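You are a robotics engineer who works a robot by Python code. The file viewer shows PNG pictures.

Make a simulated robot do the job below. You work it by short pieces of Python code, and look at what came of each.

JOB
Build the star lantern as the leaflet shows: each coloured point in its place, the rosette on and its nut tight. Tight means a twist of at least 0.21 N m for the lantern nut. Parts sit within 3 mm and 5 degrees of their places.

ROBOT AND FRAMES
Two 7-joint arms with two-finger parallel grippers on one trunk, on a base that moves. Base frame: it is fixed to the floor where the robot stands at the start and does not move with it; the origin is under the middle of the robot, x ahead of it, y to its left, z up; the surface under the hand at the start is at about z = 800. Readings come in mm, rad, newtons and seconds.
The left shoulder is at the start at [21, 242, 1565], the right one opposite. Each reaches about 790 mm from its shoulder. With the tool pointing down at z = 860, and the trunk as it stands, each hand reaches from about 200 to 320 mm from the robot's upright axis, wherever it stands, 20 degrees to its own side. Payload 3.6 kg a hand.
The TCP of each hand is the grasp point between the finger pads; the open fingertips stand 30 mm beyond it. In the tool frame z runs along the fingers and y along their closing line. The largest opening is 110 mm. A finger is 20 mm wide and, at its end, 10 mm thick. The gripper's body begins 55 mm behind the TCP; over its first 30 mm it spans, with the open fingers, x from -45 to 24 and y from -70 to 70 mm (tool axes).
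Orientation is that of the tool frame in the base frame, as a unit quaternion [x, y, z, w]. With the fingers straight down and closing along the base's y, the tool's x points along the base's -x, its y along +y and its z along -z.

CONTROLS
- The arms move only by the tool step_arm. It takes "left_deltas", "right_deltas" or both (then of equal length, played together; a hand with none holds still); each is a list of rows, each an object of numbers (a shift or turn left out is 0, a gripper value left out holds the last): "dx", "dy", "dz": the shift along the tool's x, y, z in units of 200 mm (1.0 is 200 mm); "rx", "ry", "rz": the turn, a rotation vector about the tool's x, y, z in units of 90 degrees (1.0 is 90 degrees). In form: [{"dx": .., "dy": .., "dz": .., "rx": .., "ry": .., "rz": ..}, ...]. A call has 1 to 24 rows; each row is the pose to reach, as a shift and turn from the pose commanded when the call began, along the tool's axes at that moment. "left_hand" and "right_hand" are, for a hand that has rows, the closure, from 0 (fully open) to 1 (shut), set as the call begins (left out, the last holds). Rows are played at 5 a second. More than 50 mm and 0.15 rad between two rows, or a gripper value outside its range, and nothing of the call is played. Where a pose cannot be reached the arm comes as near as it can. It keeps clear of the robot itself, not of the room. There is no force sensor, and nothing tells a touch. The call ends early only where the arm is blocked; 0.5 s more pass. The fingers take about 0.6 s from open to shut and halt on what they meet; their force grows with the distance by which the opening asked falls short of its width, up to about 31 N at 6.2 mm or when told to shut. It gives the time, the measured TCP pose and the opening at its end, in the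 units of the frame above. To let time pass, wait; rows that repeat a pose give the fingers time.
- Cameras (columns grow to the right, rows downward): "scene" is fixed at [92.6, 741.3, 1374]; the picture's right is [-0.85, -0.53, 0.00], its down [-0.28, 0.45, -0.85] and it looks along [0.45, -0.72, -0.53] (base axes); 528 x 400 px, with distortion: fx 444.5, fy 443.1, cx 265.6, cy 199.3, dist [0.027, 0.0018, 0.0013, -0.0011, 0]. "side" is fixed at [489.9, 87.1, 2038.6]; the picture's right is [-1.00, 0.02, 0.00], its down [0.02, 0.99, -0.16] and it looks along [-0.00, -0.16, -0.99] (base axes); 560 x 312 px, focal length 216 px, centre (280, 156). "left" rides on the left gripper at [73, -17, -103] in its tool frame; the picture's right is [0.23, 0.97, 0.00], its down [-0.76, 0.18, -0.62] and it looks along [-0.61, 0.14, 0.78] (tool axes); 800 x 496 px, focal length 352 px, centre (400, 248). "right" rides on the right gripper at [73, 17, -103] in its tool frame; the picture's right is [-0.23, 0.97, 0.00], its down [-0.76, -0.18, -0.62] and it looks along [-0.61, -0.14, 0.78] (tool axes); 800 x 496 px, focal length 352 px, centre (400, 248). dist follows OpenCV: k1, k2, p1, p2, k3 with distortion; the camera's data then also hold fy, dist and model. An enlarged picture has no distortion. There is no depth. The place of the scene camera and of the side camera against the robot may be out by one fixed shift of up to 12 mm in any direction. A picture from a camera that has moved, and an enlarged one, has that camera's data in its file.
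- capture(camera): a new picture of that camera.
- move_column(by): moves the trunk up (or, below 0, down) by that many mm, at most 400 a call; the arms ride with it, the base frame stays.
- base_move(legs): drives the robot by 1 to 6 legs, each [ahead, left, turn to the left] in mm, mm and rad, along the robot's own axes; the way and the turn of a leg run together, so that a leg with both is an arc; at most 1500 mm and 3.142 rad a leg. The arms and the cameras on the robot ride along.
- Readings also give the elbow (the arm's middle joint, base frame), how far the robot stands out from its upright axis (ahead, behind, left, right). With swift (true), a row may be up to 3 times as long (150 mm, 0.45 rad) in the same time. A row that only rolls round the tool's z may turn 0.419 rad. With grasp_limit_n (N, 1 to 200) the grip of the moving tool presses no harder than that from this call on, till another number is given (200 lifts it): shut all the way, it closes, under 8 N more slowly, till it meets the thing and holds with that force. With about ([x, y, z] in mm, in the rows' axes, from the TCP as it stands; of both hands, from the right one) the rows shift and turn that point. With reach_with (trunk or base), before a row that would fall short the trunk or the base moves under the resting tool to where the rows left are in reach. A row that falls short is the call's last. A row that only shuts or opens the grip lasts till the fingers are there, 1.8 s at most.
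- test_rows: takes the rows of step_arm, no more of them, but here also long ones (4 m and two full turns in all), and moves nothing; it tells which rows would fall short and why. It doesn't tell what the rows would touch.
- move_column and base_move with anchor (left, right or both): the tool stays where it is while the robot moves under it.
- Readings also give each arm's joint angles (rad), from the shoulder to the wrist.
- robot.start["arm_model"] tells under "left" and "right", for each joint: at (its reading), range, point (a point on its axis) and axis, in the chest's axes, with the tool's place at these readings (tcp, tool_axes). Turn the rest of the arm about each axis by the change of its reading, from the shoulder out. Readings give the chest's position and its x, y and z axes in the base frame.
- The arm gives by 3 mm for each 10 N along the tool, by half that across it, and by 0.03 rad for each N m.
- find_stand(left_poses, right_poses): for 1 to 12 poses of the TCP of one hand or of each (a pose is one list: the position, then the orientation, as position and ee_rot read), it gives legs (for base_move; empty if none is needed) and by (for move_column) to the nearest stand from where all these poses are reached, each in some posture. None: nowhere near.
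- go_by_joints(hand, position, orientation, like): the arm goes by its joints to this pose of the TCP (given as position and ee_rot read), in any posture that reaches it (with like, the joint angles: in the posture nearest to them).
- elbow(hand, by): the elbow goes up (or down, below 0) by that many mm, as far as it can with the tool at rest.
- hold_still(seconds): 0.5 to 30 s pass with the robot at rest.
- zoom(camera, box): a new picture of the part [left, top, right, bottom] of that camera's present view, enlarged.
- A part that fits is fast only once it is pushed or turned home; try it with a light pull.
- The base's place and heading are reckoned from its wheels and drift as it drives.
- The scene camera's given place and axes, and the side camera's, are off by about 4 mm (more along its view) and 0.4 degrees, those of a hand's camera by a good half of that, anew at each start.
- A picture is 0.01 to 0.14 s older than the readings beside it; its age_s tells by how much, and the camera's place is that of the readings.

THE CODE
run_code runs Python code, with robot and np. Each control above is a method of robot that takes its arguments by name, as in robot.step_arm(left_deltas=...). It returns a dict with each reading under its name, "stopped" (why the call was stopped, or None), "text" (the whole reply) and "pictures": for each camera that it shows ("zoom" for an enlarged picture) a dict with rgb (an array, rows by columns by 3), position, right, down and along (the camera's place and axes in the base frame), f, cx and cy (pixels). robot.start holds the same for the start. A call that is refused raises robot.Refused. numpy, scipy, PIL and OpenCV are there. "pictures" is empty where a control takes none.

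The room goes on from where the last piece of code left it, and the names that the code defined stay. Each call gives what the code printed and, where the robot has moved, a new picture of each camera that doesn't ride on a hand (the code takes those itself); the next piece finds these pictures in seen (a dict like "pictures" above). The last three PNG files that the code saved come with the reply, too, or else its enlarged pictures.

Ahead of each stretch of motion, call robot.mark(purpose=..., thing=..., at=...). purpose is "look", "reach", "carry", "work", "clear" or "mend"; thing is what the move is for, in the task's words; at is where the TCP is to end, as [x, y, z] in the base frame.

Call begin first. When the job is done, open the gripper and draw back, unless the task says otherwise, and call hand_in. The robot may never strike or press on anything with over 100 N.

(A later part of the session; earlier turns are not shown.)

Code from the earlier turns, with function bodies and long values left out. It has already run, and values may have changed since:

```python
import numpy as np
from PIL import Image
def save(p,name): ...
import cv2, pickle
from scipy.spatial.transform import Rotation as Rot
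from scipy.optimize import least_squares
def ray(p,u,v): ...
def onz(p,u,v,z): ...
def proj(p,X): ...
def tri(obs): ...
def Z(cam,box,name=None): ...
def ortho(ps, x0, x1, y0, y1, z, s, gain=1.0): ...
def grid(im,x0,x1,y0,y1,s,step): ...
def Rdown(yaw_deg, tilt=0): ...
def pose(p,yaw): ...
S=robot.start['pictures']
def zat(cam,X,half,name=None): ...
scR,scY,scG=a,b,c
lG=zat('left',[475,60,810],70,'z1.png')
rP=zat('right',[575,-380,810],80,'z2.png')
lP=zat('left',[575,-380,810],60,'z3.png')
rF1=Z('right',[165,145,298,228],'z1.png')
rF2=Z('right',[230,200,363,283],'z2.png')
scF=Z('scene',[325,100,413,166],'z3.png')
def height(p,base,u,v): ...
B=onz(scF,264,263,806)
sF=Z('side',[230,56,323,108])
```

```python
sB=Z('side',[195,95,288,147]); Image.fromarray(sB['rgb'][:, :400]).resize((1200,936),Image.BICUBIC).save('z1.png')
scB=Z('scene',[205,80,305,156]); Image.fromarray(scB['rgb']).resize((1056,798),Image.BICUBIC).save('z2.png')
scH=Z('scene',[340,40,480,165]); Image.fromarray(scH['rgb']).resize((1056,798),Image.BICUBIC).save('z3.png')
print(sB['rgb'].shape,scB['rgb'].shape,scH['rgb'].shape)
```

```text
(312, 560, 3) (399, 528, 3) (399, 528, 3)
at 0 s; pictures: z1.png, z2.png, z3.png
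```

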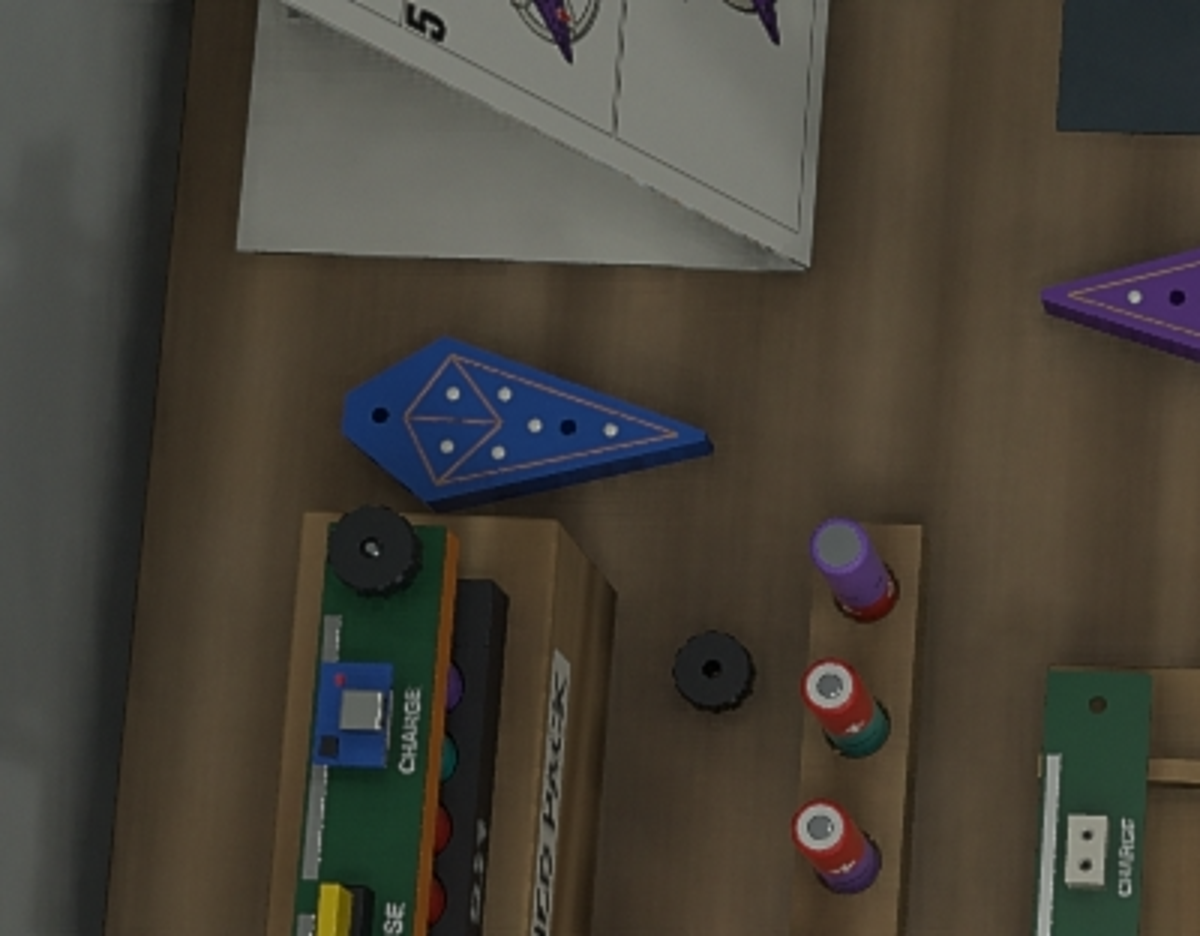

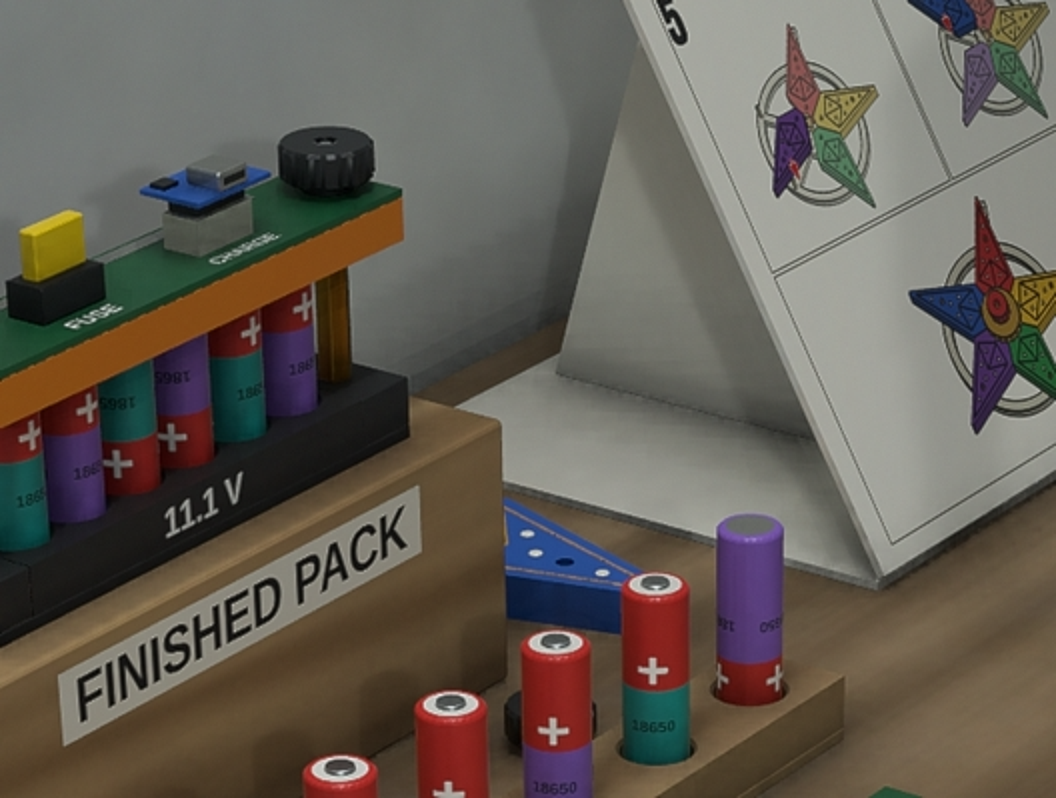

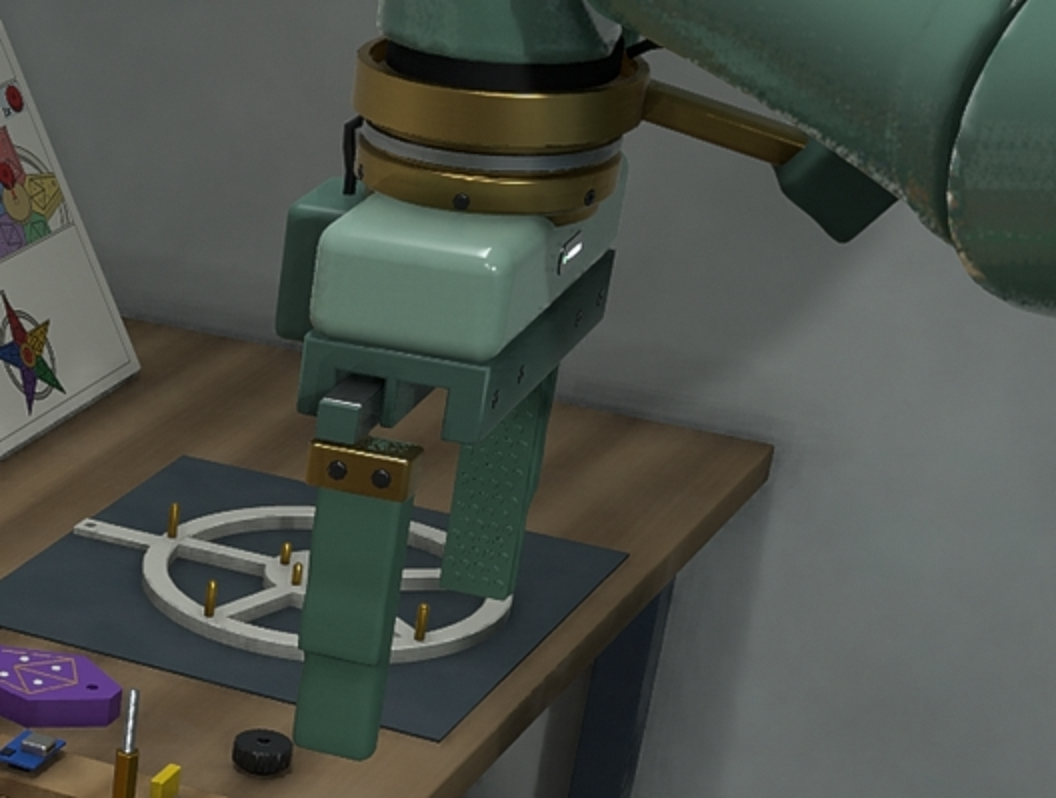

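```python
def T2(s,c): return tri([(sB,s[0]/3,s[1]/3),(scB,c[0]/2,c[1]/2)])
print('blue outer hole',T2((568,427),(565,562)))
print('leaflet bottom corner',T2((808,266),(882,587)))
print('box top corner',T2((557,519),(501,422)))
print('pack nut',T2((372,547),(326,140)))
print('pack pcb corner',T2((447,530),(402,188)))
print('cell',T2((838,545),(750,524)))
sL=Z('side',[190,5,310,125]); scL=Z('scene',[240,15,360,135])
print('leaflet top left',tri([(sL,146,219),(scL,92,93)]),'top right',tri([(sL,168,19),(scL,325,19)]),'bot right',tri([(sL,266,107),(scL,427,274)]))
# gripper outline from the right hand's own camera (bar lower edge at tool z=-55)
pR=S['right']; Rr=Rot.from_quat(robot.start['right_ee_rot']); tR=np.array(robot.start['right_position'])
for nm,(u,v),zt in [('bar low L',(127,342),-55),('bar low R',(673,254),-55),('tipL',(272,196),30),('tipL2',(289,230),30),('tipR',(532,142),30),('tipR2',(535,185),30)]:
    P=onz(pR,u,v,tR[2]-zt); print(nm,Rr.inv().apply(P-tR))
for nm,(u,v) in [('bar top L',(80,424)),('bar top R',(750,345))]:
    o,d=ray(pR,u,v); o=Rr.inv().apply(o-tR); d=Rr.inv().apply(d); print(nm,o+d*(22-o[0])/d[0])
print('blue',onz(sB,380/3,415/3,814),onz(sB,568/3,427/3,814),'purple outer (side)',onz(sB,1177/3,297/3,814))
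sM=Z('side',[195,165,288,217],'z1.png'); sY=Z('side',[225,210,318,262],'z2.png')
```

```text
blue outer hole (array([ 793.98, -337.67,  816.76]), [3.62, 3.62])
leaflet bottom corner (array([ 718.11, -395.94,  804.46]), [3.49, 3.49])
box top corner (array([ 780.95, -285.62,  881.3 ]), [3.29, 3.29])
pack nut (array([ 812.33, -250.85,  966.9 ]), [2.9, 2.9])
pack pcb corner (array([ 794.31, -259.57,  954.3 ]), [3.18, 3.18])
cell (array([ 695.38, -278.27,  872.26]), [3.54, 3.54])
leaflet top left (array([ 867.08, -399.93, 1069.33]), [3.08, 3.08]) top right (array([ 838.12, -813.17, 1072.71]), [3.3, 3.3]) bot right (array([ 689.07, -808.16,  814.57]), [2.96, 2.96])
bar low L [ 22.97 -56.49 -55.  ]
bar low R [ 23.03  55.68 -55.  ]
tipL [  9.93 -54.07  30.  ]
tipL2 [ -8.55 -54.46  30.  ]
tipR [ 9.24 55.58 30.  ]
tipR2 [-10.33  56.84  30.  ]
bar top L [ 22.   -54.82 -72.74]
bar top R [ 22.    55.4  -73.48]
blue [ 859.62 -342.19  814.  ] [ 797.77 -336.74  814.  ] purple outer (side) [ 597.4  -377.08  814.  ]
at 0 s; pictures: z1.png, z2.png
```

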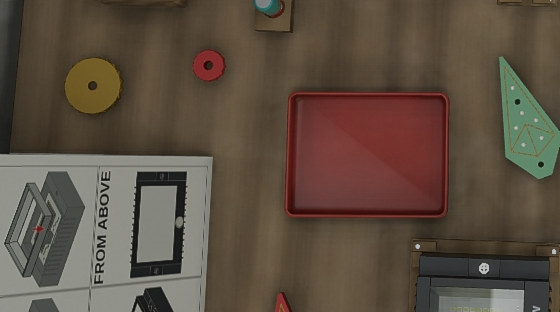

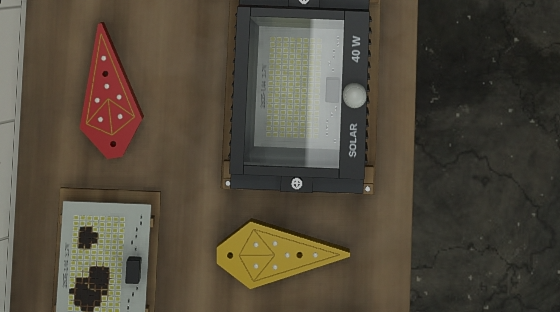

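```python
AM=robot.start['arm_model']
def fk(side,q):
    m=AM[side]; R=np.eye(3); t=np.zeros(3); pts=[]
    for i in range(7):
        a=np.array(m['axis'][i]); a=a/np.linalg.norm(a); p=np.array(m['point'][i])
        pts.append(R@p+t)
        Ri=Rot.from_rotvec(a*(q[i]-m['at'][i])).as_matrix()
        t=R@(p-Ri@p)+t; R=R@Ri
    return R@np.array(m['tcp'])+t, R@np.array(m['tool_axes']).T, np.array(pts)
def ik(side,p,R,q0,w=0.02):
    rg=np.array(AM[side]['range']); q0=np.clip(q0,rg[:,0]+1e-3,rg[:,1]-1e-3)
    def f(q):
        P,Q,_=fk(side,q); return np.r_[(P-p)/100,Rot.from_matrix(Q@R.T).as_rotvec()*2,w*(q-q0)]
    s=least_squares(f,q0,bounds=(rg[:,0],rg[:,1])); return s.x,np.linalg.norm(s.fun[:3])*100,np.linalg.norm(s.fun[3:6])/2
PARTS={}
for nm,p,hi,ho in [('red',sY,(113,144),(105,73.5)),('yellow',sY,(230,255),(299.5,255)),('green',sM,(541,164.5),(517.5,101.5)),('blue',sB,(380/3,415/3),(568/3,427/3))]:
    A=onz(p,*hi,814);B=onz(p,*ho,814); PARTS[nm]=(A,np.degrees(np.arctan2(*(B-A)[[1,0]])));print(nm,PARTS[nm],np.linalg.norm(B-A))
PARTS['purple']=(np.array([531,-373,814.]),-2.9)
ROS=onz(sM,93,86,810);NUT=onz(sM,208,65,812);print(ROS,NUT)
print('leaflet corner',onz(sM,213,157,803))
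FR=np.array([491,-565,808.]);FA=-2.5
ANG=dict(red=0,yellow=-72,green=-144,purple=144,blue=72)
def u2(a): return np.array([np.cos(np.radians(a)),np.sin(np.radians(a)),0])
T={}
for k,(A,th) in PARTS.items():
    T[k+'_pick']=A+45*u2(th)+[0,0,18]; T[k+'_put']=FR+67*u2(FA+ANG[k])+[0,0,32]
T['ros']=ROS+[0,0,22];T['nut']=NUT+[0,0,20];T['c']=FR+[0,0,55]
for sh in [(360,-100,1165),(380,-100,1165),(380,-100,1215),(400,-120,1190)]:
    print(sh,{k:int(np.linalg.norm(v+[0,0,190]-sh)) for k,v in T.items()})
q=np.array(AM['right']['at']);q[3]=0.035;P,Q,pts=fk('right',q);print('max',np.linalg.norm(pts[5]-pts[1]))
for e in (0.3,0.5,0.7,0.9,1.2,2.0,2.5):
    q[3]=e;P,Q,pts=fk('right',q);print(e,np.linalg.norm(pts[5]-pts[1]))
```

```text
red (array([692.7 , 318.52, 814.  ]), np.float64(-83.01121591936179)) 62.36044838915327
yellow (array([587.55, 415.99, 814.  ]), np.float64(178.7509000752098)) 62.21754044434909
green (array([462.2 , 100.42, 814.  ]), np.float64(-70.71358624712198)) 62.40682991470936
blue (array([ 859.62, -342.19,  814.  ]), np.float64(174.95939355556132)) 62.09091716421315
[883.75  18.06 810.  ] [774.87   0.74 812.  ]
leaflet corner [770.97  86.82 803.  ]
(360, -100, 1165) {'red_pick': 523, 'red_put': 525, 'yellow_pick': 566, 'yellow_put': 566, 'green_pick': 243, 'green_put': 525, 'blue_pick': 532, 'blue_put': 451, 'purple_pick': 377, 'purple_put': 451, 'ros': 555, 'nut': 450, 'c': 495}
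(380, -100, 1165) {'red_pick': 511, 'red_put': 518, 'yellow_pick': 560, 'yellow_put': 561, 'green_pick': 234, 'green_put': 522, 'blue_pick': 515, 'blue_put': 445, 'purple_pick': 366, 'purple_put': 448, 'ros': 536, 'nut': 431, 'c': 491}
(380, -100, 1215) {'red_pick': 527, 'red_put': 533, 'yellow_pick': 575, 'yellow_put': 575, 'green_pick': 267, 'green_put': 537, 'blue_pick': 532, 'blue_put': 462, 'purple_pick': 389, 'purple_put': 465, 'ros': 552, 'nut': 450, 'c': 504}
(400, -120, 1190) {'red_pick': 521, 'red_put': 501, 'yellow_pick': 580, 'yellow_put': 545, 'green_pick': 256, 'green_put': 509, 'blue_pick': 497, 'blue_put': 429, 'purple_pick': 352, 'purple_put': 435, 'ros': 530, 'nut': 428, 'c': 474}
max 601.0427496474867
0.3 602.1005650162714
0.5 595.9148953912572
0.7 583.7848725336872
0.9 565.8323257995311
1.2 528.396542851608
2.0 373.85972770417254
2.5 245.62863173876596
at 0 s; pictures: none, as the robot has not moved
```

```python
ST={'r':robot.start}
def cur(side='right'):
    r=ST['r']; return np.array(r[side+'_position'],float),Rot.from_quat(r[side+'_ee_rot'])
def row(p0,R0,p,R):
    d=R0.inv().apply(np.array(p)-p0)/200; w=(R0.inv()*R).as_rotvec()/(np.pi/2)
    return dict(dx=float(d[0]),dy=float(d[1]),dz=float(d[2]),rx=float(w[0]),ry=float(w[1]),rz=float(w[2]))
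def yaw_of(R): 
    x=-R.apply([1,0,0]); return np.degrees(np.arctan2(x[1],x[0]))
def rel(stand,p,yaw,dz):
    bx,by,h=stand; q=Rot.from_euler('z',-h,degrees=True).apply(np.array(p)-[bx,by,0])+[2.2,-4,dz]; return q,yaw-h
DZ=330
A_=(240,280,20);F_=(240,0,10)
def emu(seq):
    p0,R0=cur(); rows=[]; last=0
    for st,p,y in seq:
        q,yy=rel(st,p,y,DZ); rows.append(row(p0,R0,q,Rdown(yy)))
    r=robot.test_rows(right_deltas=rows); return r
up=np.array([0,0,110])
r=emu([(A_,T['red_pick']+up,140),(A_,T['red_pick']+up,277),(A_,T['red_pick'],277),(A_,T['red_pick']+up,277),(F_,[620,-200,950],140),(F_,T['red_put']+[0,0,70],-2.5),(F_,T['red_put'],-2.5)])
print(r)
```

```text
{'stopped': None, 'text': 'right hand would fall short: row 2, 3, 4, 5 (row 2: joint 6, 7 at its end (1 is at the shoulder); short by 2.0 mm and 1.379 rad; another posture of the arm reaches the last pose; with reach_with the robot looks for a place from which the rows are in reach)', 'right hand would fall short': 'row 2, 3, 4, 5 (row 2: joint 6, 7 at its end (1 is at the shoulder); short by 2.0 mm and 1.379 rad; another posture of the arm reaches the last pose; with reach_with the robot looks for a place from which the rows are in reach)', 'pictures': {}}
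at 0 s; pictures: scene, side
```

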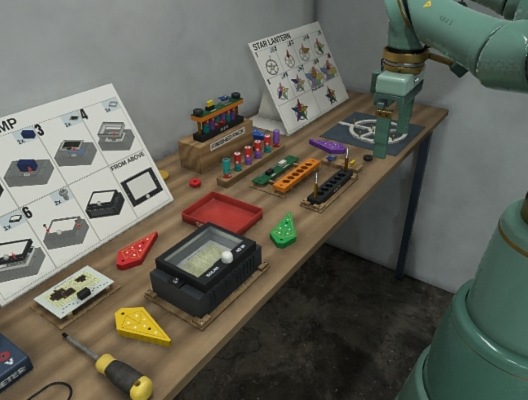

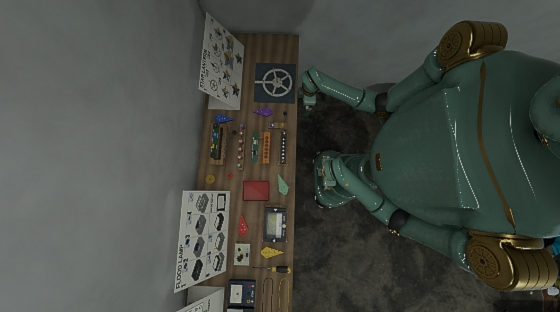

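```python
CH0=np.array([1.2,-1.0,1564.6])
def ik_sw(side,p,R,sw,q0):
    # sw: swivel of the elbow from straight down towards outside (deg); no limits
    m=AM[side]; S_=np.array(m['point'][1]); Wc=p-R[:,2]*190; n=(Wc-S_)/np.linalg.norm(Wc-S_)
    dn=np.array([0,0,-1.]);dn-=n*(dn@n);dn/=np.linalg.norm(dn); out=np.cross(n,dn)*(-1 if side=='right' else 1)
    e=np.cos(np.radians(sw))*dn+np.sin(np.radians(sw))*out; t=np.cross(n,e)
    def f(q):
        P,Q,pts=fk(side,q); E=pts[3]-S_
        return np.r_[(P-p)/100,Rot.from_matrix(Q@R.T).as_rotvec()*2,np.arctan2(E@t,E@e),1e-3*(q-q0)]
    lo=np.array([-3,-2,-3,0.2,-4,0.05,-7.]);hi=np.array([3,2.6,3,2.9,4,3.1,7])
    s=least_squares(f,np.clip(q0,lo+.01,hi-.01),bounds=(lo,hi)); q=s.x.copy(); q[6]=(q[6]+np.pi)%(2*np.pi)-np.pi
    return q,np.linalg.norm(s.fun[:7]),fk(side,q)[2][3]
def show(nm,st,p,yaw,dz=DZ,sws=(0,25,50,75)):
    q_,y_=rel(st,p,yaw,dz); q_=q_-CH0
    for sw in sws:
        q,e,E=ik_sw('right',q_,Rdown(y_).as_matrix(),sw,np.array([0.6,0.3,0.3,1.5,2.2,2.2,0]))
        print(nm,yaw,'sw',sw,q,'err%.2f'%e,'elb',E.round())
show('redpick hov',A_,T['red_pick']+up,277);show('redpick',A_,T['red_pick'],277);show('redput hov',F_,T['red_put']+[0,0,70],-2.5);show('redput',F_,T['red_put'],-2.5)
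```

```text
redpick hov 277 sw 0 [ 0.43 -0.08 -0.17  1.78  1.61  3.1  -2.69] err0.32 elb [ 174. -213. -271.]
redpick hov 277 sw 25 [ 0.6   0.27 -0.52  1.76  2.2   3.1  -2.22] err0.10 elb [ 212. -311. -237.]
redpick hov 277 sw 50 [ 0.79  0.48 -0.83  1.75  3.07  2.5  -1.44] err0.00 elb [ 238. -366. -187.]
redpick hov 277 sw 75 [ 1.13  0.63 -1.3   1.75  3.71  1.99 -0.94] err0.00 elb [ 265. -404. -108.]
redpick 277 sw 0 [ 0.35 -0.06 -0.17  1.56  2.18  2.47 -2.12] err0.00 elb [ 153. -217. -282.]
redpick 277 sw 25 [ 0.45  0.21 -0.5   1.56  2.67  2.35 -1.71] err0.00 elb [ 176. -294. -266.]
redpick 277 sw 50 [ 0.65  0.44 -0.89  1.56  3.2   2.06 -1.26] err0.00 elb [ 210. -354. -222.]
redpick 277 sw 75 [ 0.95  0.57 -1.36  1.56  3.67  1.71 -0.89] err0.00 elb [ 250. -385. -157.]
redput hov -2.5 sw 0 [0.22 0.39 1.05 1.68 1.61 3.1  0.74] err0.10 elb [  94. -384. -269.]
redput hov -2.5 sw 25 [-0.06  0.59  0.88  1.68  2.31  2.87  1.35] err0.00 elb [  23. -433. -248.]
redput hov -2.5 sw 50 [-0.36  0.8   0.76  1.68  3.13  2.35  2.05] err0.00 elb [ -32. -480. -197.]
redput hov -2.5 sw 75 [-0.71  1.03  0.73  1.68  3.7   1.91  2.49] err0.00 elb [ -57. -520. -122.]
redput -2.5 sw 0 [0.18 0.34 1.06 1.55 2.16 2.5  1.29] err0.00 elb [  86. -369. -278.]
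redput -2.5 sw 25 [-0.08  0.51  0.84  1.54  2.66  2.37  1.7 ] err0.00 elb [  19. -413. -262.]
redput -2.5 sw 50 [-0.32  0.72  0.66  1.54  3.2   2.08  2.15] err0.00 elb [ -28. -462. -218.]
redput -2.5 sw 75 [-0.56  0.97  0.52  1.54  3.68  1.73  2.52] err0.00 elb [ -47. -507. -153.]
at 0 s; pictures: none, as the robot has not moved
```

```python
def ik_sw(side,p,R,sw,q0,br=1):
    m=AM[side]; S_=np.array(m['point'][1]); Wc=p-R[:,2]*190; n=(Wc-S_)/np.linalg.norm(Wc-S_)
    dn=np.array([0,0,-1.]);dn-=n*(dn@n);dn/=np.linalg.norm(dn); out=np.cross(n,dn)*(-1 if side=='right' else 1)
    e=np.cos(np.radians(sw))*dn+np.sin(np.radians(sw))*out; t=np.cross(n,e)
    def f(q):
        P,Q,pts=fk(side,q); E=pts[3]-S_
        return np.r_[(P-p)/100,Rot.from_matrix(Q@R.T).as_rotvec()*2,np.arctan2(E@t,E@e),1e-3*(q-q0)]
    lo=np.array([-3,-2,-3,0.2,-5,0.05 if br>0 else -3.1,-7.]);hi=np.array([3,2.6,3,2.9,5,3.1 if br>0 else -0.05,7])
    best=None
    for q7 in (0,2.5,-2.5):
        q0=q0.copy();q0[6]=q7
        s=least_squares(f,np.clip(q0,lo+.01,hi-.01),bounds=(lo,hi))
        if best is None or s.cost<best.cost: best=s
        if np.linalg.norm(s.fun[:7])<0.01: break
    s=best;q=s.x.copy(); q[[4,6]]=(q[[4,6]]+np.pi)%(2*np.pi)-np.pi
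    return q,np.linalg.norm(s.fun[:7]),fk(side,q)[2][3]
def show(nm,st,p,yaw,dz=DZ,sws=(15,40,65),br=-1):
    q_,y_=rel(st,p,yaw,dz); q_=q_-CH0
    for sw in sws:
        q,e,E=ik_sw('right',q_,Rdown(y_).as_matrix(),sw,np.array([0.6,0.3,0.,1.5,2.2*br,2.2*br,0]),br)
        print(nm,yaw,'sw',sw,q,'err%.2f'%e,'elb',E.round())
for k,st in [('red',A_),('yellow',A_),('green',F_),('purple',F_),('blue',F_)]:
    show(k+' pick hov',st,T[k+'_pick']+up,round(PARTS[k][1]),sws=(40,65));show(k+' pick',st,T[k+'_pick'],round(PARTS[k][1]),sws=(15,40,65));show(k+' put',F_,T[k+'_put'],FA+ANG[k])
```

```text
red pick hov -83 sw 40 [ 0.7   0.38 -0.67  1.75  1.97 -2.76 -2.49] err0.00 elb [ 227. -341. -212.]
red pick hov -83 sw 65 [ 0.98  0.59 -1.1   1.75  1.87 -2.18 -2.71] err0.00 elb [ 254. -393. -142.]
red pick -83 sw 15 [ 0.4   0.11 -0.37  1.56  1.17 -2.42  3.11] err0.00 elb [ 165. -265. -276.]
red pick -83 sw 40 [ 0.55  0.36 -0.73  1.56  1.39 -2.19 -3.03] err0.00 elb [ 195. -333. -243.]
red pick -83 sw 65 [ 0.82  0.53 -1.16  1.56  1.53 -1.86 -2.99] err0.00 elb [ 234. -377. -185.]
red put -2.5 sw 15 [ 0.03  0.43  0.92  1.55  1.2  -2.45  0.28] err0.00 elb [  44. -394. -272.]
red put -2.5 sw 40 [-0.22  0.63  0.73  1.55  1.42 -2.21  0.41] err0.00 elb [ -12. -442. -239.]
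red put -2.5 sw 65 [-0.46  0.87  0.57  1.55  1.55 -1.87  0.44] err0.00 elb [ -43. -490. -180.]
yellow pick hov 179 sw 40 [ 0.77  0.05 -1.06  1.79  2.01 -2.8  -0.22] err0.00 elb [ 247. -231. -215.]
yellow pick hov 179 sw 65 [ 1.08  0.16 -1.39  1.79  1.88 -2.19 -0.46] err0.00 elb [ 297. -262. -143.]
yellow pick 179 sw 15 [ 0.38 -0.08 -0.85  1.6   1.19 -2.45 -0.93] err0.00 elb [ 153. -195. -280.]
yellow pick 179 sw 40 [ 0.63  0.08 -1.16  1.6   1.4  -2.2  -0.79] err0.00 elb [ 214. -240. -245.]
yellow pick 179 sw 65 [ 0.93  0.15 -1.52  1.6   1.53 -1.87 -0.74] err0.00 elb [ 271. -260. -186.]
yellow put -74.5 sw 15 [-0.02  0.51  1.1   1.42  1.14 -2.37  1.28] err0.00 elb [  28. -416. -260.]
yellow put -74.5 sw 40 [-0.29  0.65  0.91  1.42  1.38 -2.16  1.42] err0.00 elb [ -30. -450. -229.]
yellow put -74.5 sw 65 [-0.57  0.84  0.75  1.42  1.55 -1.85  1.46] err0.00 elb [ -66. -487. -175.]
green pick hov -71 sw 40 [ 0.7   0.1  -1.21  2.08  2.35 -3.1  -1.74] err0.03 elb [ 230. -247. -232.]
green pick hov -71 sw 65 [ 1.04  0.18 -1.49  2.08  1.92 -2.26 -2.23] err0.00 elb [ 290. -268. -155.]
green pick -71 sw 15 [ 0.24  0.03 -1.    1.88  1.31 -2.6  -2.72] err0.00 elb [ 109. -228. -300.]
green pick -71 sw 40 [ 0.55  0.17 -1.31  1.88  1.44 -2.3  -2.59] err0.00 elb [ 190. -267. -262.]
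green pick -71 sw 65 [ 0.9   0.2  -1.65  1.88  1.5  -1.92 -2.54] err0.00 elb [ 261. -276. -196.]
green put -146.5 sw 15 [-0.14  0.33  1.26  1.68  1.26 -2.54  2.57] err0.00 elb [ -11. -370. -284.]
green put -146.5 sw 40 [-0.45  0.46  1.08  1.68  1.45 -2.27  2.69] err0.00 elb [ -85. -402. -248.]
green put -146.5 sw 65 [-0.76  0.62  0.93  1.68  1.55 -1.9   2.72] err0.00 elb [-132. -443. -186.]
purple pick hov -3 sw 40 [-0.17  0.69  0.39  2.19  2.37 -3.1   1.9 ] err0.06 elb [   6. -448. -235.]
purple pick hov -3 sw 65 [-0.33  1.01  0.31  2.19  1.92 -2.29  1.43] err0.00 elb [  -6. -510. -159.]
purple pick -3 sw 15 [-0.09  0.2   0.51  1.99  1.33 -2.64  0.92] err0.00 elb [  17. -316. -304.]
purple pick -3 sw 40 [-0.24  0.52  0.3   1.99  1.44 -2.33  1.05] err0.00 elb [ -17. -404. -265.]
purple pick -3 sw 65 [-0.33  0.86  0.1   1.99  1.47 -1.94  1.11] err0.00 elb [ -18. -481. -199.]
purple put 141.5 sw 15 [-0.18  0.14  1.16  1.96  1.39 -2.7  -2.2 ] err0.00 elb [ -23. -313. -302.]
purple put 141.5 sw 40 [-0.49  0.31  0.97  1.96  1.48 -2.36 -2.1 ] err0.00 elb [-103. -360. -263.]
purple put 141.5 sw 65 [-0.79  0.53  0.83  1.96  1.51 -1.96 -2.06] err0.00 elb [-150. -418. -195.]
blue pick hov 175 sw 40 [ 0.81  0.63 -0.35  1.15  1.57 -2.33 -2.01] err0.00 elb [ 225. -419. -158.]
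blue pick hov 175 sw 65 [ 0.98  0.82 -0.83  1.15  1.77 -2.02 -2.05] err0.00 elb [ 220. -456. -111.]
blue pick 175 sw 15 [ 0.71  0.36  0.05  0.89  0.9  -2.   -2.48] err0.00 elb [ 231. -354. -202.]
blue pick 175 sw 40 [ 0.74  0.54 -0.36  0.88  1.24 -1.88 -2.37] err0.00 elb [ 223. -393. -183.]
blue pick 175 sw 65 [ 0.86  0.69 -0.83  0.88  1.53 -1.69 -2.33] err0.00 elb [ 226. -423. -151.]
blue put 69.5 sw 15 [-0.11  0.24  0.94  1.88  1.36 -2.66 -0.76] err0.00 elb [   5. -337. -298.]
blue put 69.5 sw 40 [-0.37  0.46  0.75  1.88  1.48 -2.34 -0.66] err0.00 elb [ -60. -399. -259.]
blue put 69.5 sw 65 [-0.63  0.73  0.62  1.88  1.53 -1.94 -0.62] err0.00 elb [ -93. -461. -193.]
at 0 s; pictures: none, as the robot has not moved
```

```python
print('left leg',onz(S['left'],672,158,0))
f110L=Z('right',[205,180,338,263],'z1.png'); f110R=Z('right',[490,120,623,203],'z2.png'); 
for p in (f110L,f110R): p['tcp']=cur()[0]; p['R']=cur()[1]
A_=(240,450,12);F_=(240,0,12);Y_=(240,260,12)
show('red hov',A_,T['red_pick']+up,-83,sws=(30,45,60));show('red',A_,T['red_pick'],-83,sws=(15,30,45,60))
p0,R0=cur('left')
for tgt in ([60,330,900],[80,340,880]):
    print(robot.test_rows(left_deltas=[row(p0,R0,[230,230,990],Rdown(25)),row(p0,R0,tgt,Rdown(45))])['text'])
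```

```text
left leg [ 506.17 1063.19    0.  ]
red hov -83 sw 30 [ 0.48  0.48 -0.33  1.86  2.21 -3.1  -2.6 ] err0.09 elb [ 174. -377. -236.]
red hov -83 sw 45 [ 0.57  0.62 -0.49  1.85  2.   -2.69 -2.86] err0.00 elb [ 182. -411. -207.]
red hov -83 sw 60 [ 0.72  0.78 -0.76  1.85  1.9  -2.32 -3.01] err0.00 elb [ 191. -447. -163.]
red -83 sw 15 [ 0.29  0.21 -0.11  1.66  1.22 -2.49  2.77] err0.00 elb [ 134. -302. -285.]
red -83 sw 30 [ 0.33  0.39 -0.31  1.66  1.35 -2.35  2.87] err0.00 elb [ 140. -352. -267.]
red -83 sw 45 [ 0.41  0.56 -0.53  1.66  1.44 -2.17  2.92] err0.00 elb [ 152. -394. -239.]
red -83 sw 60 [ 0.56  0.7  -0.8   1.66  1.5  -1.95  2.95] err0.00 elb [ 170. -428. -202.]
every row is in reach
every row is in reach
at 0 s; pictures: scene, side, z1.png, z2.png
```

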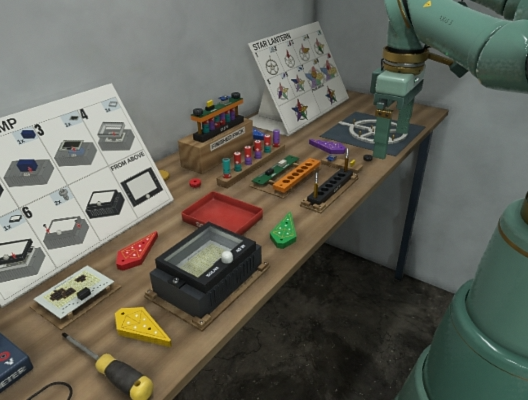

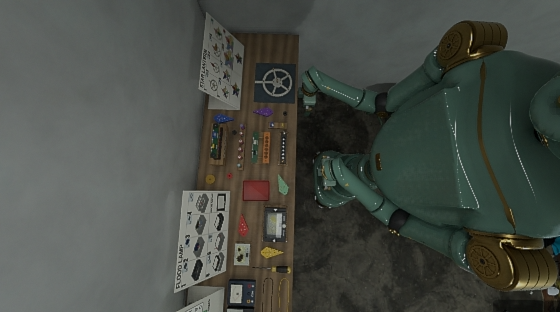

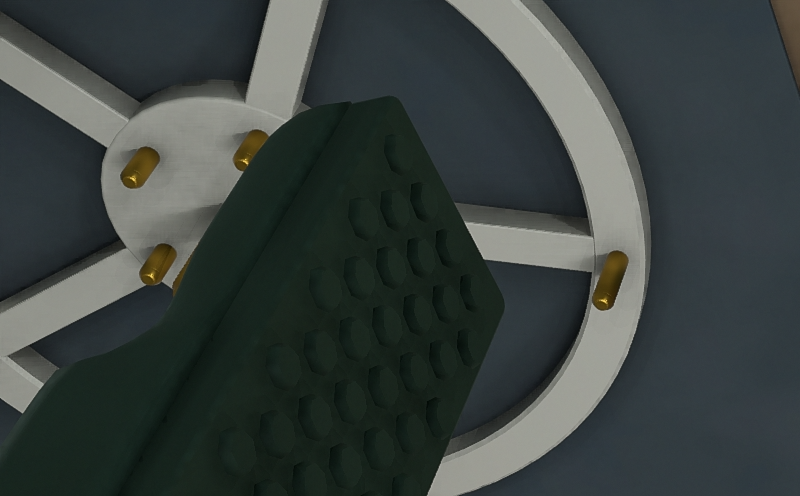

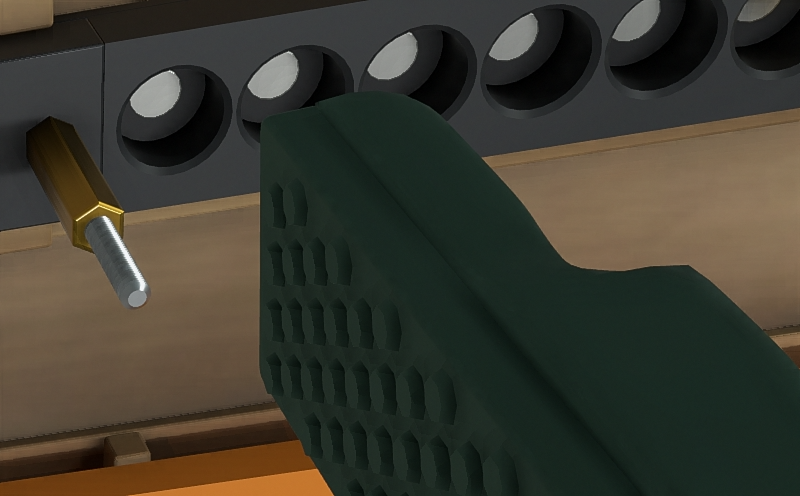

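```python
from scipy.interpolate import PchipInterpolator
from scipy.ndimage import gaussian_filter1d
LOG=[]
def upd(r,quiet=False):
    ST['r']=r
    if r.get('stopped'): print('STOPPED',r['stopped'])
    if not quiet:
        p,R=cur(); print('t',r['t'],'R',p,'yaw %.2f'%yaw_of(R),'z-axis',(R.apply([0,0,1])[:2]*57.3),'w',r['right_gripper_width'],'q',np.array(r['right_joint angles']),'elb',r['right_elbow'])
    return r
def path(p0,y0,wps,step=42,astep=7.8,rnd=25,tilt0=None,last=12):
    # waypoints (pos,yaw) -> smooth list of (pos,yaw), eased at both ends
    K=np.array([np.r_[p0,y0]]+[np.r_[p,y] for p,y in wps],float)
    pts=[K[0]]
    for a,b in zip(K[:-1],K[1:]):
        n=max(1,int(np.ceil(max(np.linalg.norm(b[:3]-a[:3]),abs(b[3]-a[3])*step/astep))))
        pts+=[a+(b-a)*(i+1)/n for i in range(n)]
    P=np.array(pts)
    if len(wps)>1 and rnd>0:
        m=min(len(P)-1,int(4*rnd)); E=np.r_[2*P[0]-P[m:0:-1],P,2*P[-1]-P[-2:-m-2:-1]]
        P=gaussian_filter1d(E,rnd,axis=0,truncate=3.5,mode='nearest')[m:-m]; P[0]=K[0];P[-1]=K[-1]
    ds=np.maximum(np.linalg.norm(np.diff(P[:,:3],axis=0),axis=1),np.abs(np.diff(P[:,3]))*step/astep); s=np.r_[0,np.cumsum(ds+1e-9)]; L=s[-1]
    for n in range(1,200):
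        i=np.arange(n); v=np.minimum(step,np.minimum(18*(i+1),last*(n-i)*1.0))
        if v.sum()>=L: break
    ss=np.cumsum(v)*L/v.sum()
    return [(np.array([np.interp(x,s,P[:,j]) for j in range(3)]),np.interp(x,s,P[:,3])) for x in ss]
def rows_for(wps,side='right',y0=None,**kw):
    p0,R0=cur(side); y=yaw_of(R0)
    if y0 is not None: y+=360*round((y0-y)/360)
    return [row(p0,R0,p,Rdown(yy)) for p,yy in path(p0,y,wps,**kw)]
Y_=(240,260,12)
rows=rows_for([([230,230,990],25),([70,335,900],45)],side='left',rnd=50); print(len(rows),robot.test_rows(left_deltas=rows)['text'])
robot.mark(purpose='clear',thing='left hand, out of the way of the table',at=[70,335,900])
r=upd(robot.step_arm(left_deltas=rows)); print(r['text'])
hov=T['red_pick']+[0,0,100]
q_,y_=rel(Y_,hov,97,DZ)
like,e,E=ik_sw('right',q_-CH0,Rdown(y_).as_matrix(),50,np.array([0.6,0.3,0.,1.5,2,-2.2,0]),-1); print(q_,y_,like,e)
robot.mark(purpose='reach',thing='red point',at=[float(x) for x in T['red_pick']])
try:
    r=upd(robot.go_by_joints(hand='right',position=[float(x) for x in q_],orientation=[float(x) for x in Rdown(y_).as_quat()],like=[float(x) for x in like])); print(r['text'])
except robot.Refused as e: print('refused',e)
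```

```text
13 every row is in reach
t 3.1 R [ 353.3 -316.5 1102. ] yaw -0.00 z-axis [0. 0.] w 110.3 q [ 0.11 -0.09  0.33  1.72  2.22  2.24  1.99] elb [79.8, -221.8, 1262.6]
t: 3.1
left_position: [68.7, 335.9, 899.8]
left_ee_rot: [-0.385, 0.923, 0.002, 0.001]
left_gripper_width: 110.0
left_joint angles: [-0.567, 0.504, -0.325, 1.463, 0.545, -0.902, 1.361]
left_elbow: [-106.4, 384.3, 1315.3]
right_position: [353.3, -316.5, 1102.0]
right_ee_rot: [0.0, 1.0, 0.0, 0.0]
right_gripper_width: 110.3
right_joint angles: [0.108, -0.091, 0.328, 1.717, 2.217, 2.243, 1.993]
right_elbow: [79.8, -221.8, 1262.6]
left joints allow a turn about the tool's z of: [6.283, -2.094]
trunk travel left (down, up): [-678.0, 85.0]
robot x, y, heading: [2.2, -4.0, -0.002]
stands out: [410.0, 279.0, 455.0, 386.0]
chest position: [1.0, -0.7, 1564.9]
chest axes: [[1.0, 0.0, -0.0019], [0.0, 1.0, -0.0001], [0.0019, 0.0001, 1.0]]
[ 453.24  -85.71 1262.  ] 85 [ 0.91  0.27 -0.97  1.53  1.77 -2.36  0.36] 9.97897789194172e-07
t 9.2 R [ 453.6  -84.8 1261.1] yaw 84.89 z-axis [-0.08 -0.08] w 110.3 q [ 0.94  0.29 -1.03  1.53  1.78 -2.29  0.34] elb [279.3, -308.2, 1397.1]
t: 9.2
left_position: [69.1, 335.7, 899.9]
left_ee_rot: [-0.384, 0.923, 0.002, 0.001]
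left_gripper_width: 110.0
left_joint angles: [-0.567, 0.504, -0.325, 1.464, 0.545, -0.906, 1.361]
left_elbow: [-103.2, 383.8, 1316.4]
right_position: [453.6, -84.8, 1261.1]
right_ee_rot: [-0.675, 0.738, 0.0, -0.001]
right_gripper_width: 110.3
right_joint angles: [0.944, 0.295, -1.03, 1.527, 1.777, -2.293, 0.339]
right_elbow: [279.3, -308.2, 1397.1]
trunk travel left (down, up): [-678.0, 85.0]
robot x, y, heading: [2.2, -4.0, -0.002]
stands out: [524.0, 279.0, 455.0, 383.0]
chest position: [1.3, -0.7, 1564.6]
chest axes: [[1.0, 0.0, -0.0021], [0.0, 1.0, -0.0001], [0.0021, 0.0001, 1.0]]
at 9 s; pictures: scene, side
```

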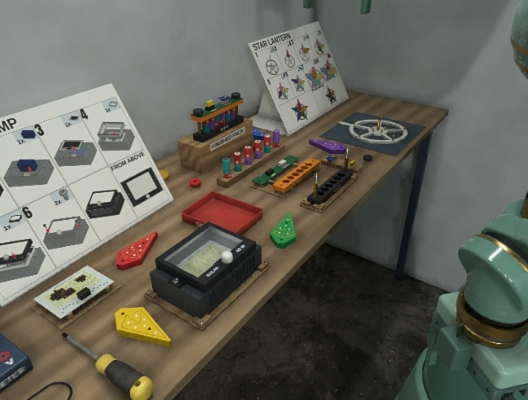

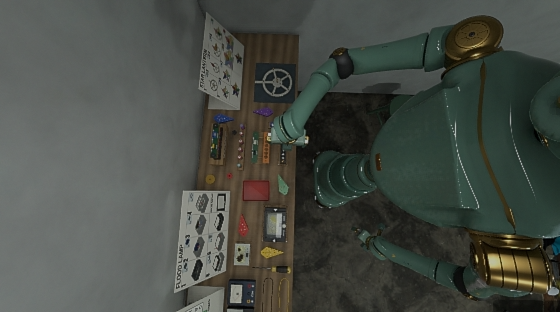

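```python
scF0=Z('scene',[335,100,423,166]); sF0=Z('side',[230,56,323,108]); Image.fromarray(scF0['rgb']).resize((1056,798),Image.BICUBIC).save('z1.png')
ref_scene=robot.capture(camera='scene')['pictures']['scene']; ref_side=robot.capture(camera='side')['pictures']['side']
def leg_to(st):
    x,y,h=ST['r']['robot x, y, heading']; th=np.radians(st[2])-h
    d=Rot.from_euler('z',-h).apply([st[0]-x,st[1]-y,0])[:2]
    if abs(th)>1e-4:
        V=np.array([[np.sin(th),-(1-np.cos(th))],[1-np.cos(th),np.sin(th)]])/th; d=np.linalg.solve(V,d)
    return [float(d[0]),float(d[1]),float(th)]
print(leg_to(Y_))
r=upd(robot.base_move(legs=[leg_to(Y_)])); print(r['robot x, y, heading'],r['left_position'],r['stands out'])
```

```text
[264.3471369655807, 238.40473266803795, 0.21143951023931956]
t 12.6 R [ 701.2  281.2 1261.3] yaw 97.29 z-axis [0. 0.] w 110.3 q [ 0.95  0.29 -1.03  1.53  1.78 -2.29  0.34] elb [577.8, 22.0, 1399.1]
[239.1, 263.3, 0.22] [234.7, 608.4, 900.3] [524.0, 308.0, 455.0, 383.0]
at 13 s; pictures: scene, side, z1.png
```

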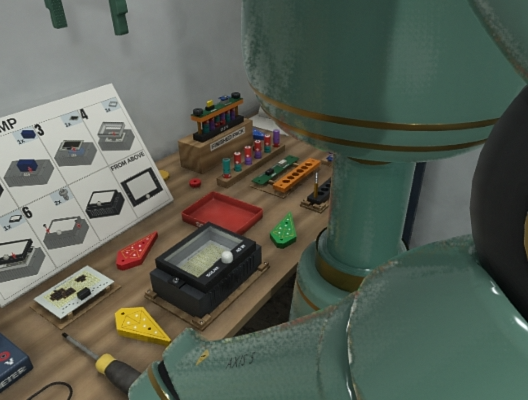

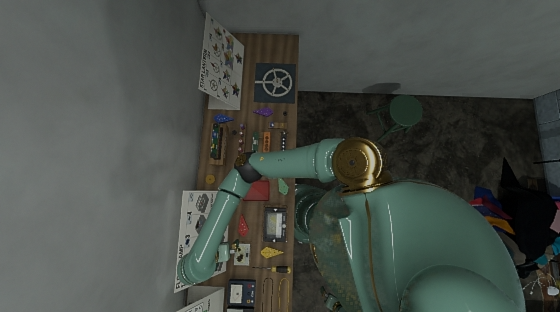

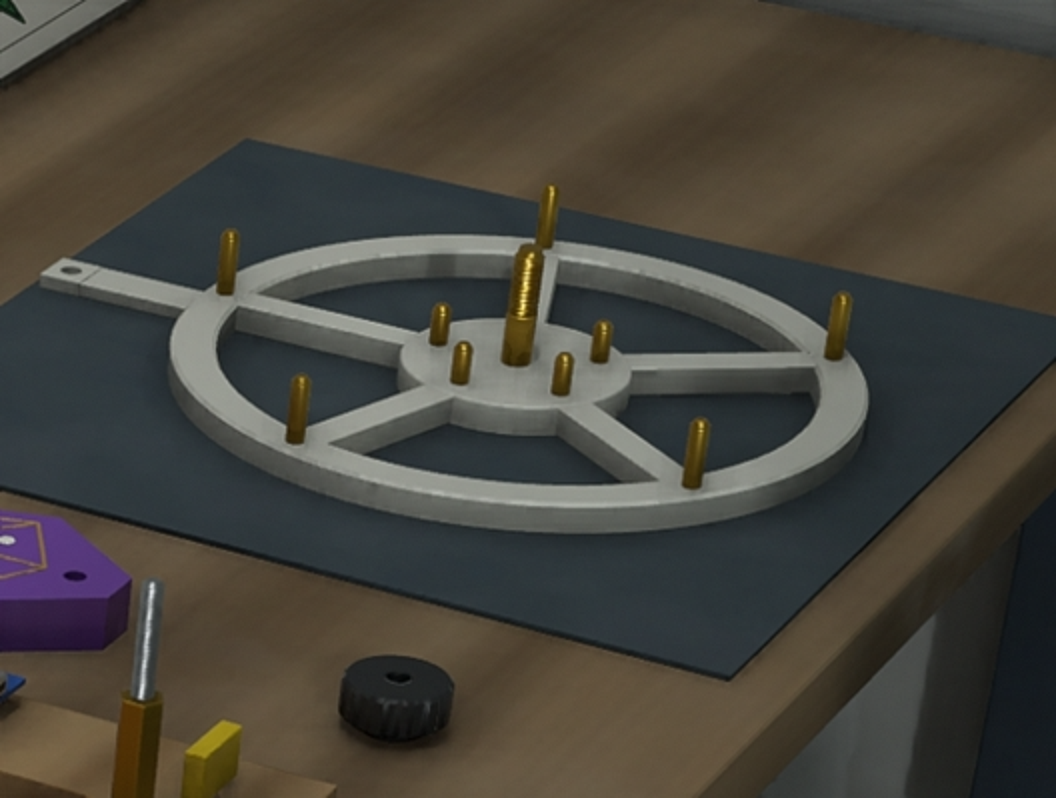

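```python
ax=np.array(ST['r']['robot x, y, heading'][:2])
for u,v in [(243,2),(246,50),(252,85),(262,108),(280,130),(333,170),(328,228),(300,262),(292,310)]:
    o,d=ray(seen['scene'],u,v); t=-((o[:2]-ax)@d[:2])/(d[:2]@d[:2]); P=o+t*d; print((u,v),P,np.linalg.norm(P[:2]-ax))
for u,v in [(380,161),(385,147)]:
    o,d=ray(seen['scene'],u,v)
    for rad in (80,100,120):
        a=d[:2]@d[:2];b=2*(o[:2]-ax)@d[:2];c=(o[:2]-ax)@(o[:2]-ax)-rad**2; t=(-b-np.sqrt(b*b-4*a*c))/2/a; print((u,v),rad,o+t*d)
Z('scene',[230,40,500,300],'z1.png'); robot.capture(camera='right'); hR=robot.capture(camera='right')['pictures']['right']; save(hR,'z2.png')
```

```text
(243, 2) [ 363.08  348.69 1307.6 ] 150.53495203651752
(246, 50) [ 361.9   347.19 1261.52] 148.72245835681352
(252, 85) [ 358.2   342.62 1223.87] 143.0938498570946
(262, 108) [ 350.81  334.12 1196.4 ] 132.26323947789027
(280, 130) [ 335.61  318.79 1167.51] 111.3264264519952
(333, 170) [ 280.47  280.15 1112.18] 44.675066875300196
(328, 228) [ 280.18  280.   1023.08] 44.34083886797904
(300, 262) [310.48 298.41 963.2 ] 79.54593652052446
(292, 310) [317.34 303.45 868.62] 87.94423086044952
(380, 161) 80 [ 207.56  336.82 1168.75]
(380, 161) 100 [ 202.05  356.18 1178.57]
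(380, 161) 120 [ 196.56  375.51 1188.38]
(385, 147) 80 [ 205.04  335.69 1184.55]
(385, 147) 100 [ 199.64  355.19 1193.66]
(385, 147) 120 [ 194.26  374.61 1202.73]
at 13 s; pictures: z1.png, z2.png
```

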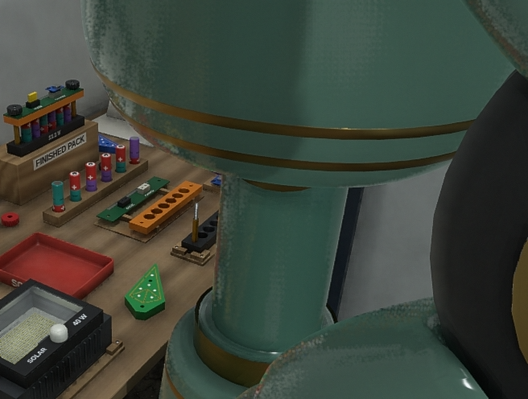

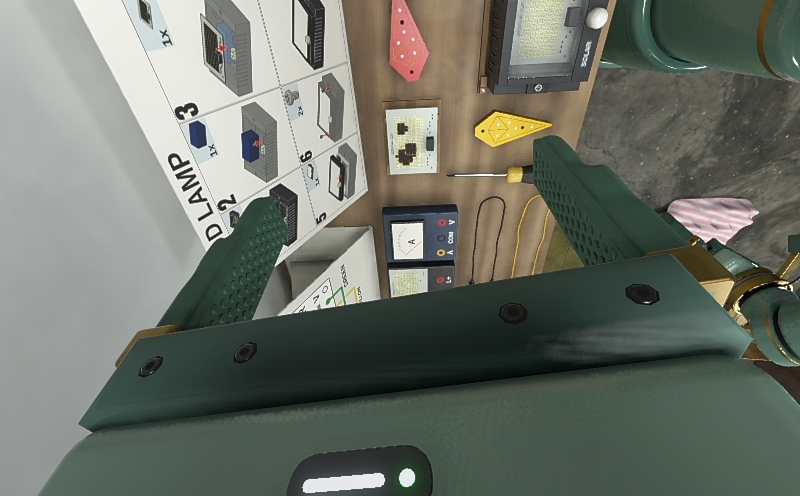

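```python
robot.mark(purpose='reach',thing='red point',at=[float(x) for x in T['red_pick']])
r=upd(robot.move_column(by=-330)); print(r['text'])
def hand(box=None,name=None):
    p=Z('right',box) if box is not None else robot.capture(camera='right')['pictures']['right']
    p['tcp'],p['R']=cur(); p['w']=ST['r']['right_gripper_width']
    if name: save(p,name)
    return p
h=hand(name='z1.png'); print({k:v for k,v in h.items() if k!='rgb'}); print(h['R'].inv().apply(h['position']-h['tcp']), h['R'].inv().apply(np.array([h['right'],h['down'],h['along']])).round(4).tolist())
```

```text
t 17.2 R [701.9 280.3 932.4] yaw 97.29 z-axis [0. 0.] w 110.3 q [ 1.31  0.45 -1.45  1.71  1.86 -1.92  0.38] elb [642.3, -5.1, 1132.8]
t: 17.2
left_position: [236.0, 609.3, 570.8]
left_ee_rot: [-0.483, 0.876, 0.003, 0.0]
left_gripper_width: 110.0
left_joint angles: [-0.595, 0.335, -0.091, 1.494, 0.508, -0.892, 1.115]
left_elbow: [59.9, 575.9, 987.5]
right_position: [701.9, 280.3, 932.4]
right_ee_rot: [0.751, -0.661, 0.0, 0.0]
right_gripper_width: 110.3
right_joint angles: [1.311, 0.445, -1.447, 1.71, 1.857, -1.92, 0.384]
right_elbow: [642.3, -5.1, 1132.8]
trunk travel left (down, up): [-348.0, 415.0]
robot x, y, heading: [239.0, 263.1, 0.22]
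stands out: [524.0, 308.0, 402.0, 413.0]
chest position: [278.8, 275.7, 1234.9]
chest axes: [[0.9707, 0.2146, -0.1085], [-0.2159, 0.9764, -0.0001], [0.1059, 0.0235, 0.9941]]
{'position': array([ 695.2,  205.2, 1035.3]), 'right': array([-0.99,  0.1 , -0.  ]), 'down': array([0.08, 0.78, 0.62]), 'along': array([ 0.06,  0.62, -0.78]), 'f': 351.8, 'cx': 400.0, 'cy': 248.0, 'age_s': 0.029, 'tcp': array([701.9, 280.3, 932.4]), 'R': Rotation.from_matrix(array([[ 0.13, -0.99,  0.  ],
                            [-0.99, -0.13, -0.  ],
                            [ 0.  ,  0.  , -1.  ]])), 'w': 110.3}
[  73.64   16.18 -102.9 ] [[-0.2264, 0.974, 0.0015], [-0.7612, -0.1761, -0.6242], [-0.6077, -0.1424, 0.7813]]
at 17 s; pictures: scene, side, z1.png
```

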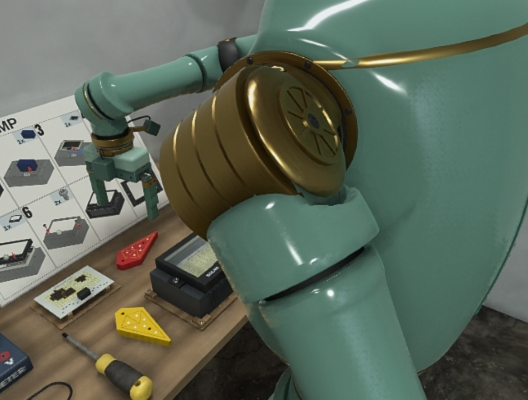

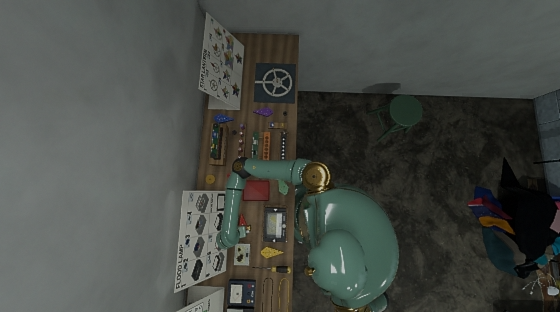

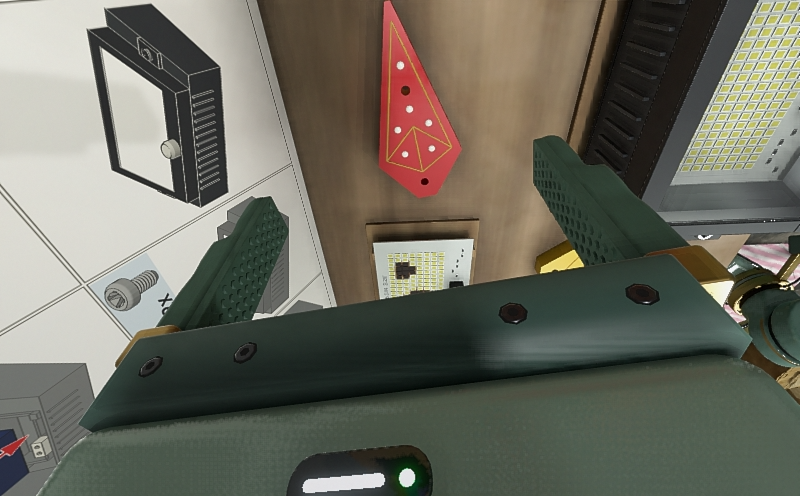

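```python
import time
from scipy.ndimage import map_coordinates
az=np.arctan2(17,73); tl=np.arctan2(0.6232,0.7822)
CAMR0=np.array([[-np.sin(az),np.cos(az),0],[-np.cos(tl)*np.cos(az),-np.cos(tl)*np.sin(az),-np.sin(tl)],[-np.sin(tl)*np.cos(az),-np.sin(tl)*np.sin(az),np.cos(tl)]])
CAM={'p':np.array([73.,17,-103]),'R':CAMR0.copy()}
SC=4; FM=351.8*SC
def mosaic(cols=range(4),rws=range(4)):
    M=np.zeros((496*SC,800*SC,3),np.uint8)
    for j in rws:
        for i in cols:
            t=robot.zoom(camera='right',box=[i*200,j*124,i*200+200,j*124+124])['pictures']['zoom']
            k=t['f']/FM
            xs=(np.arange(i*800,i*800+800)+.5-1600)*k+t['cx']-.5; ys=(np.arange(j*496,j*496+496)+.5-992)*k+t['cy']-.5
            X,Y=np.meshgrid(xs.astype(np.float32),ys.astype(np.float32))
            M[j*496:j*496+496,i*800:i*800+800]=cv2.remap(t['rgb'],X,Y,cv2.INTER_LINEAR,borderMode=cv2.BORDER_REPLICATE)
    p,R=cur()
    return dict(rgb=M,tcp=p,R=R,w=ST['r']['right_gripper_width'],campos=np.array(t['position']),camR=np.array([t['right'],t['down'],t['along']]),last=(t['f'],t['cx'],t['cy']))
def pj(Xt):
    c=(np.asarray(Xt)-CAM['p'])@CAM['R'].T
    return np.stack([1599.5+FM*c[...,0]/c[...,2],991.5+FM*c[...,1]/c[...,2]],-1)
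def bp(u,v,zt):
    d=np.array([(u-1599.5)/FM,(v-991.5)/FM,1])@CAM['R']; return CAM['p']+d*(zt-CAM['p'][2])/d[2]
t0=time.time(); m1=mosaic(cols=(1,2),rws=(0,1)); print(time.time()-t0,m1['last'])
Image.fromarray(m1['rgb'][0:900,1300:2300]).save('z1.png')
```

```text
3.966798782348633 (1407.2, 0.0, 496.0)
at 17 s; pictures: z1.png
```

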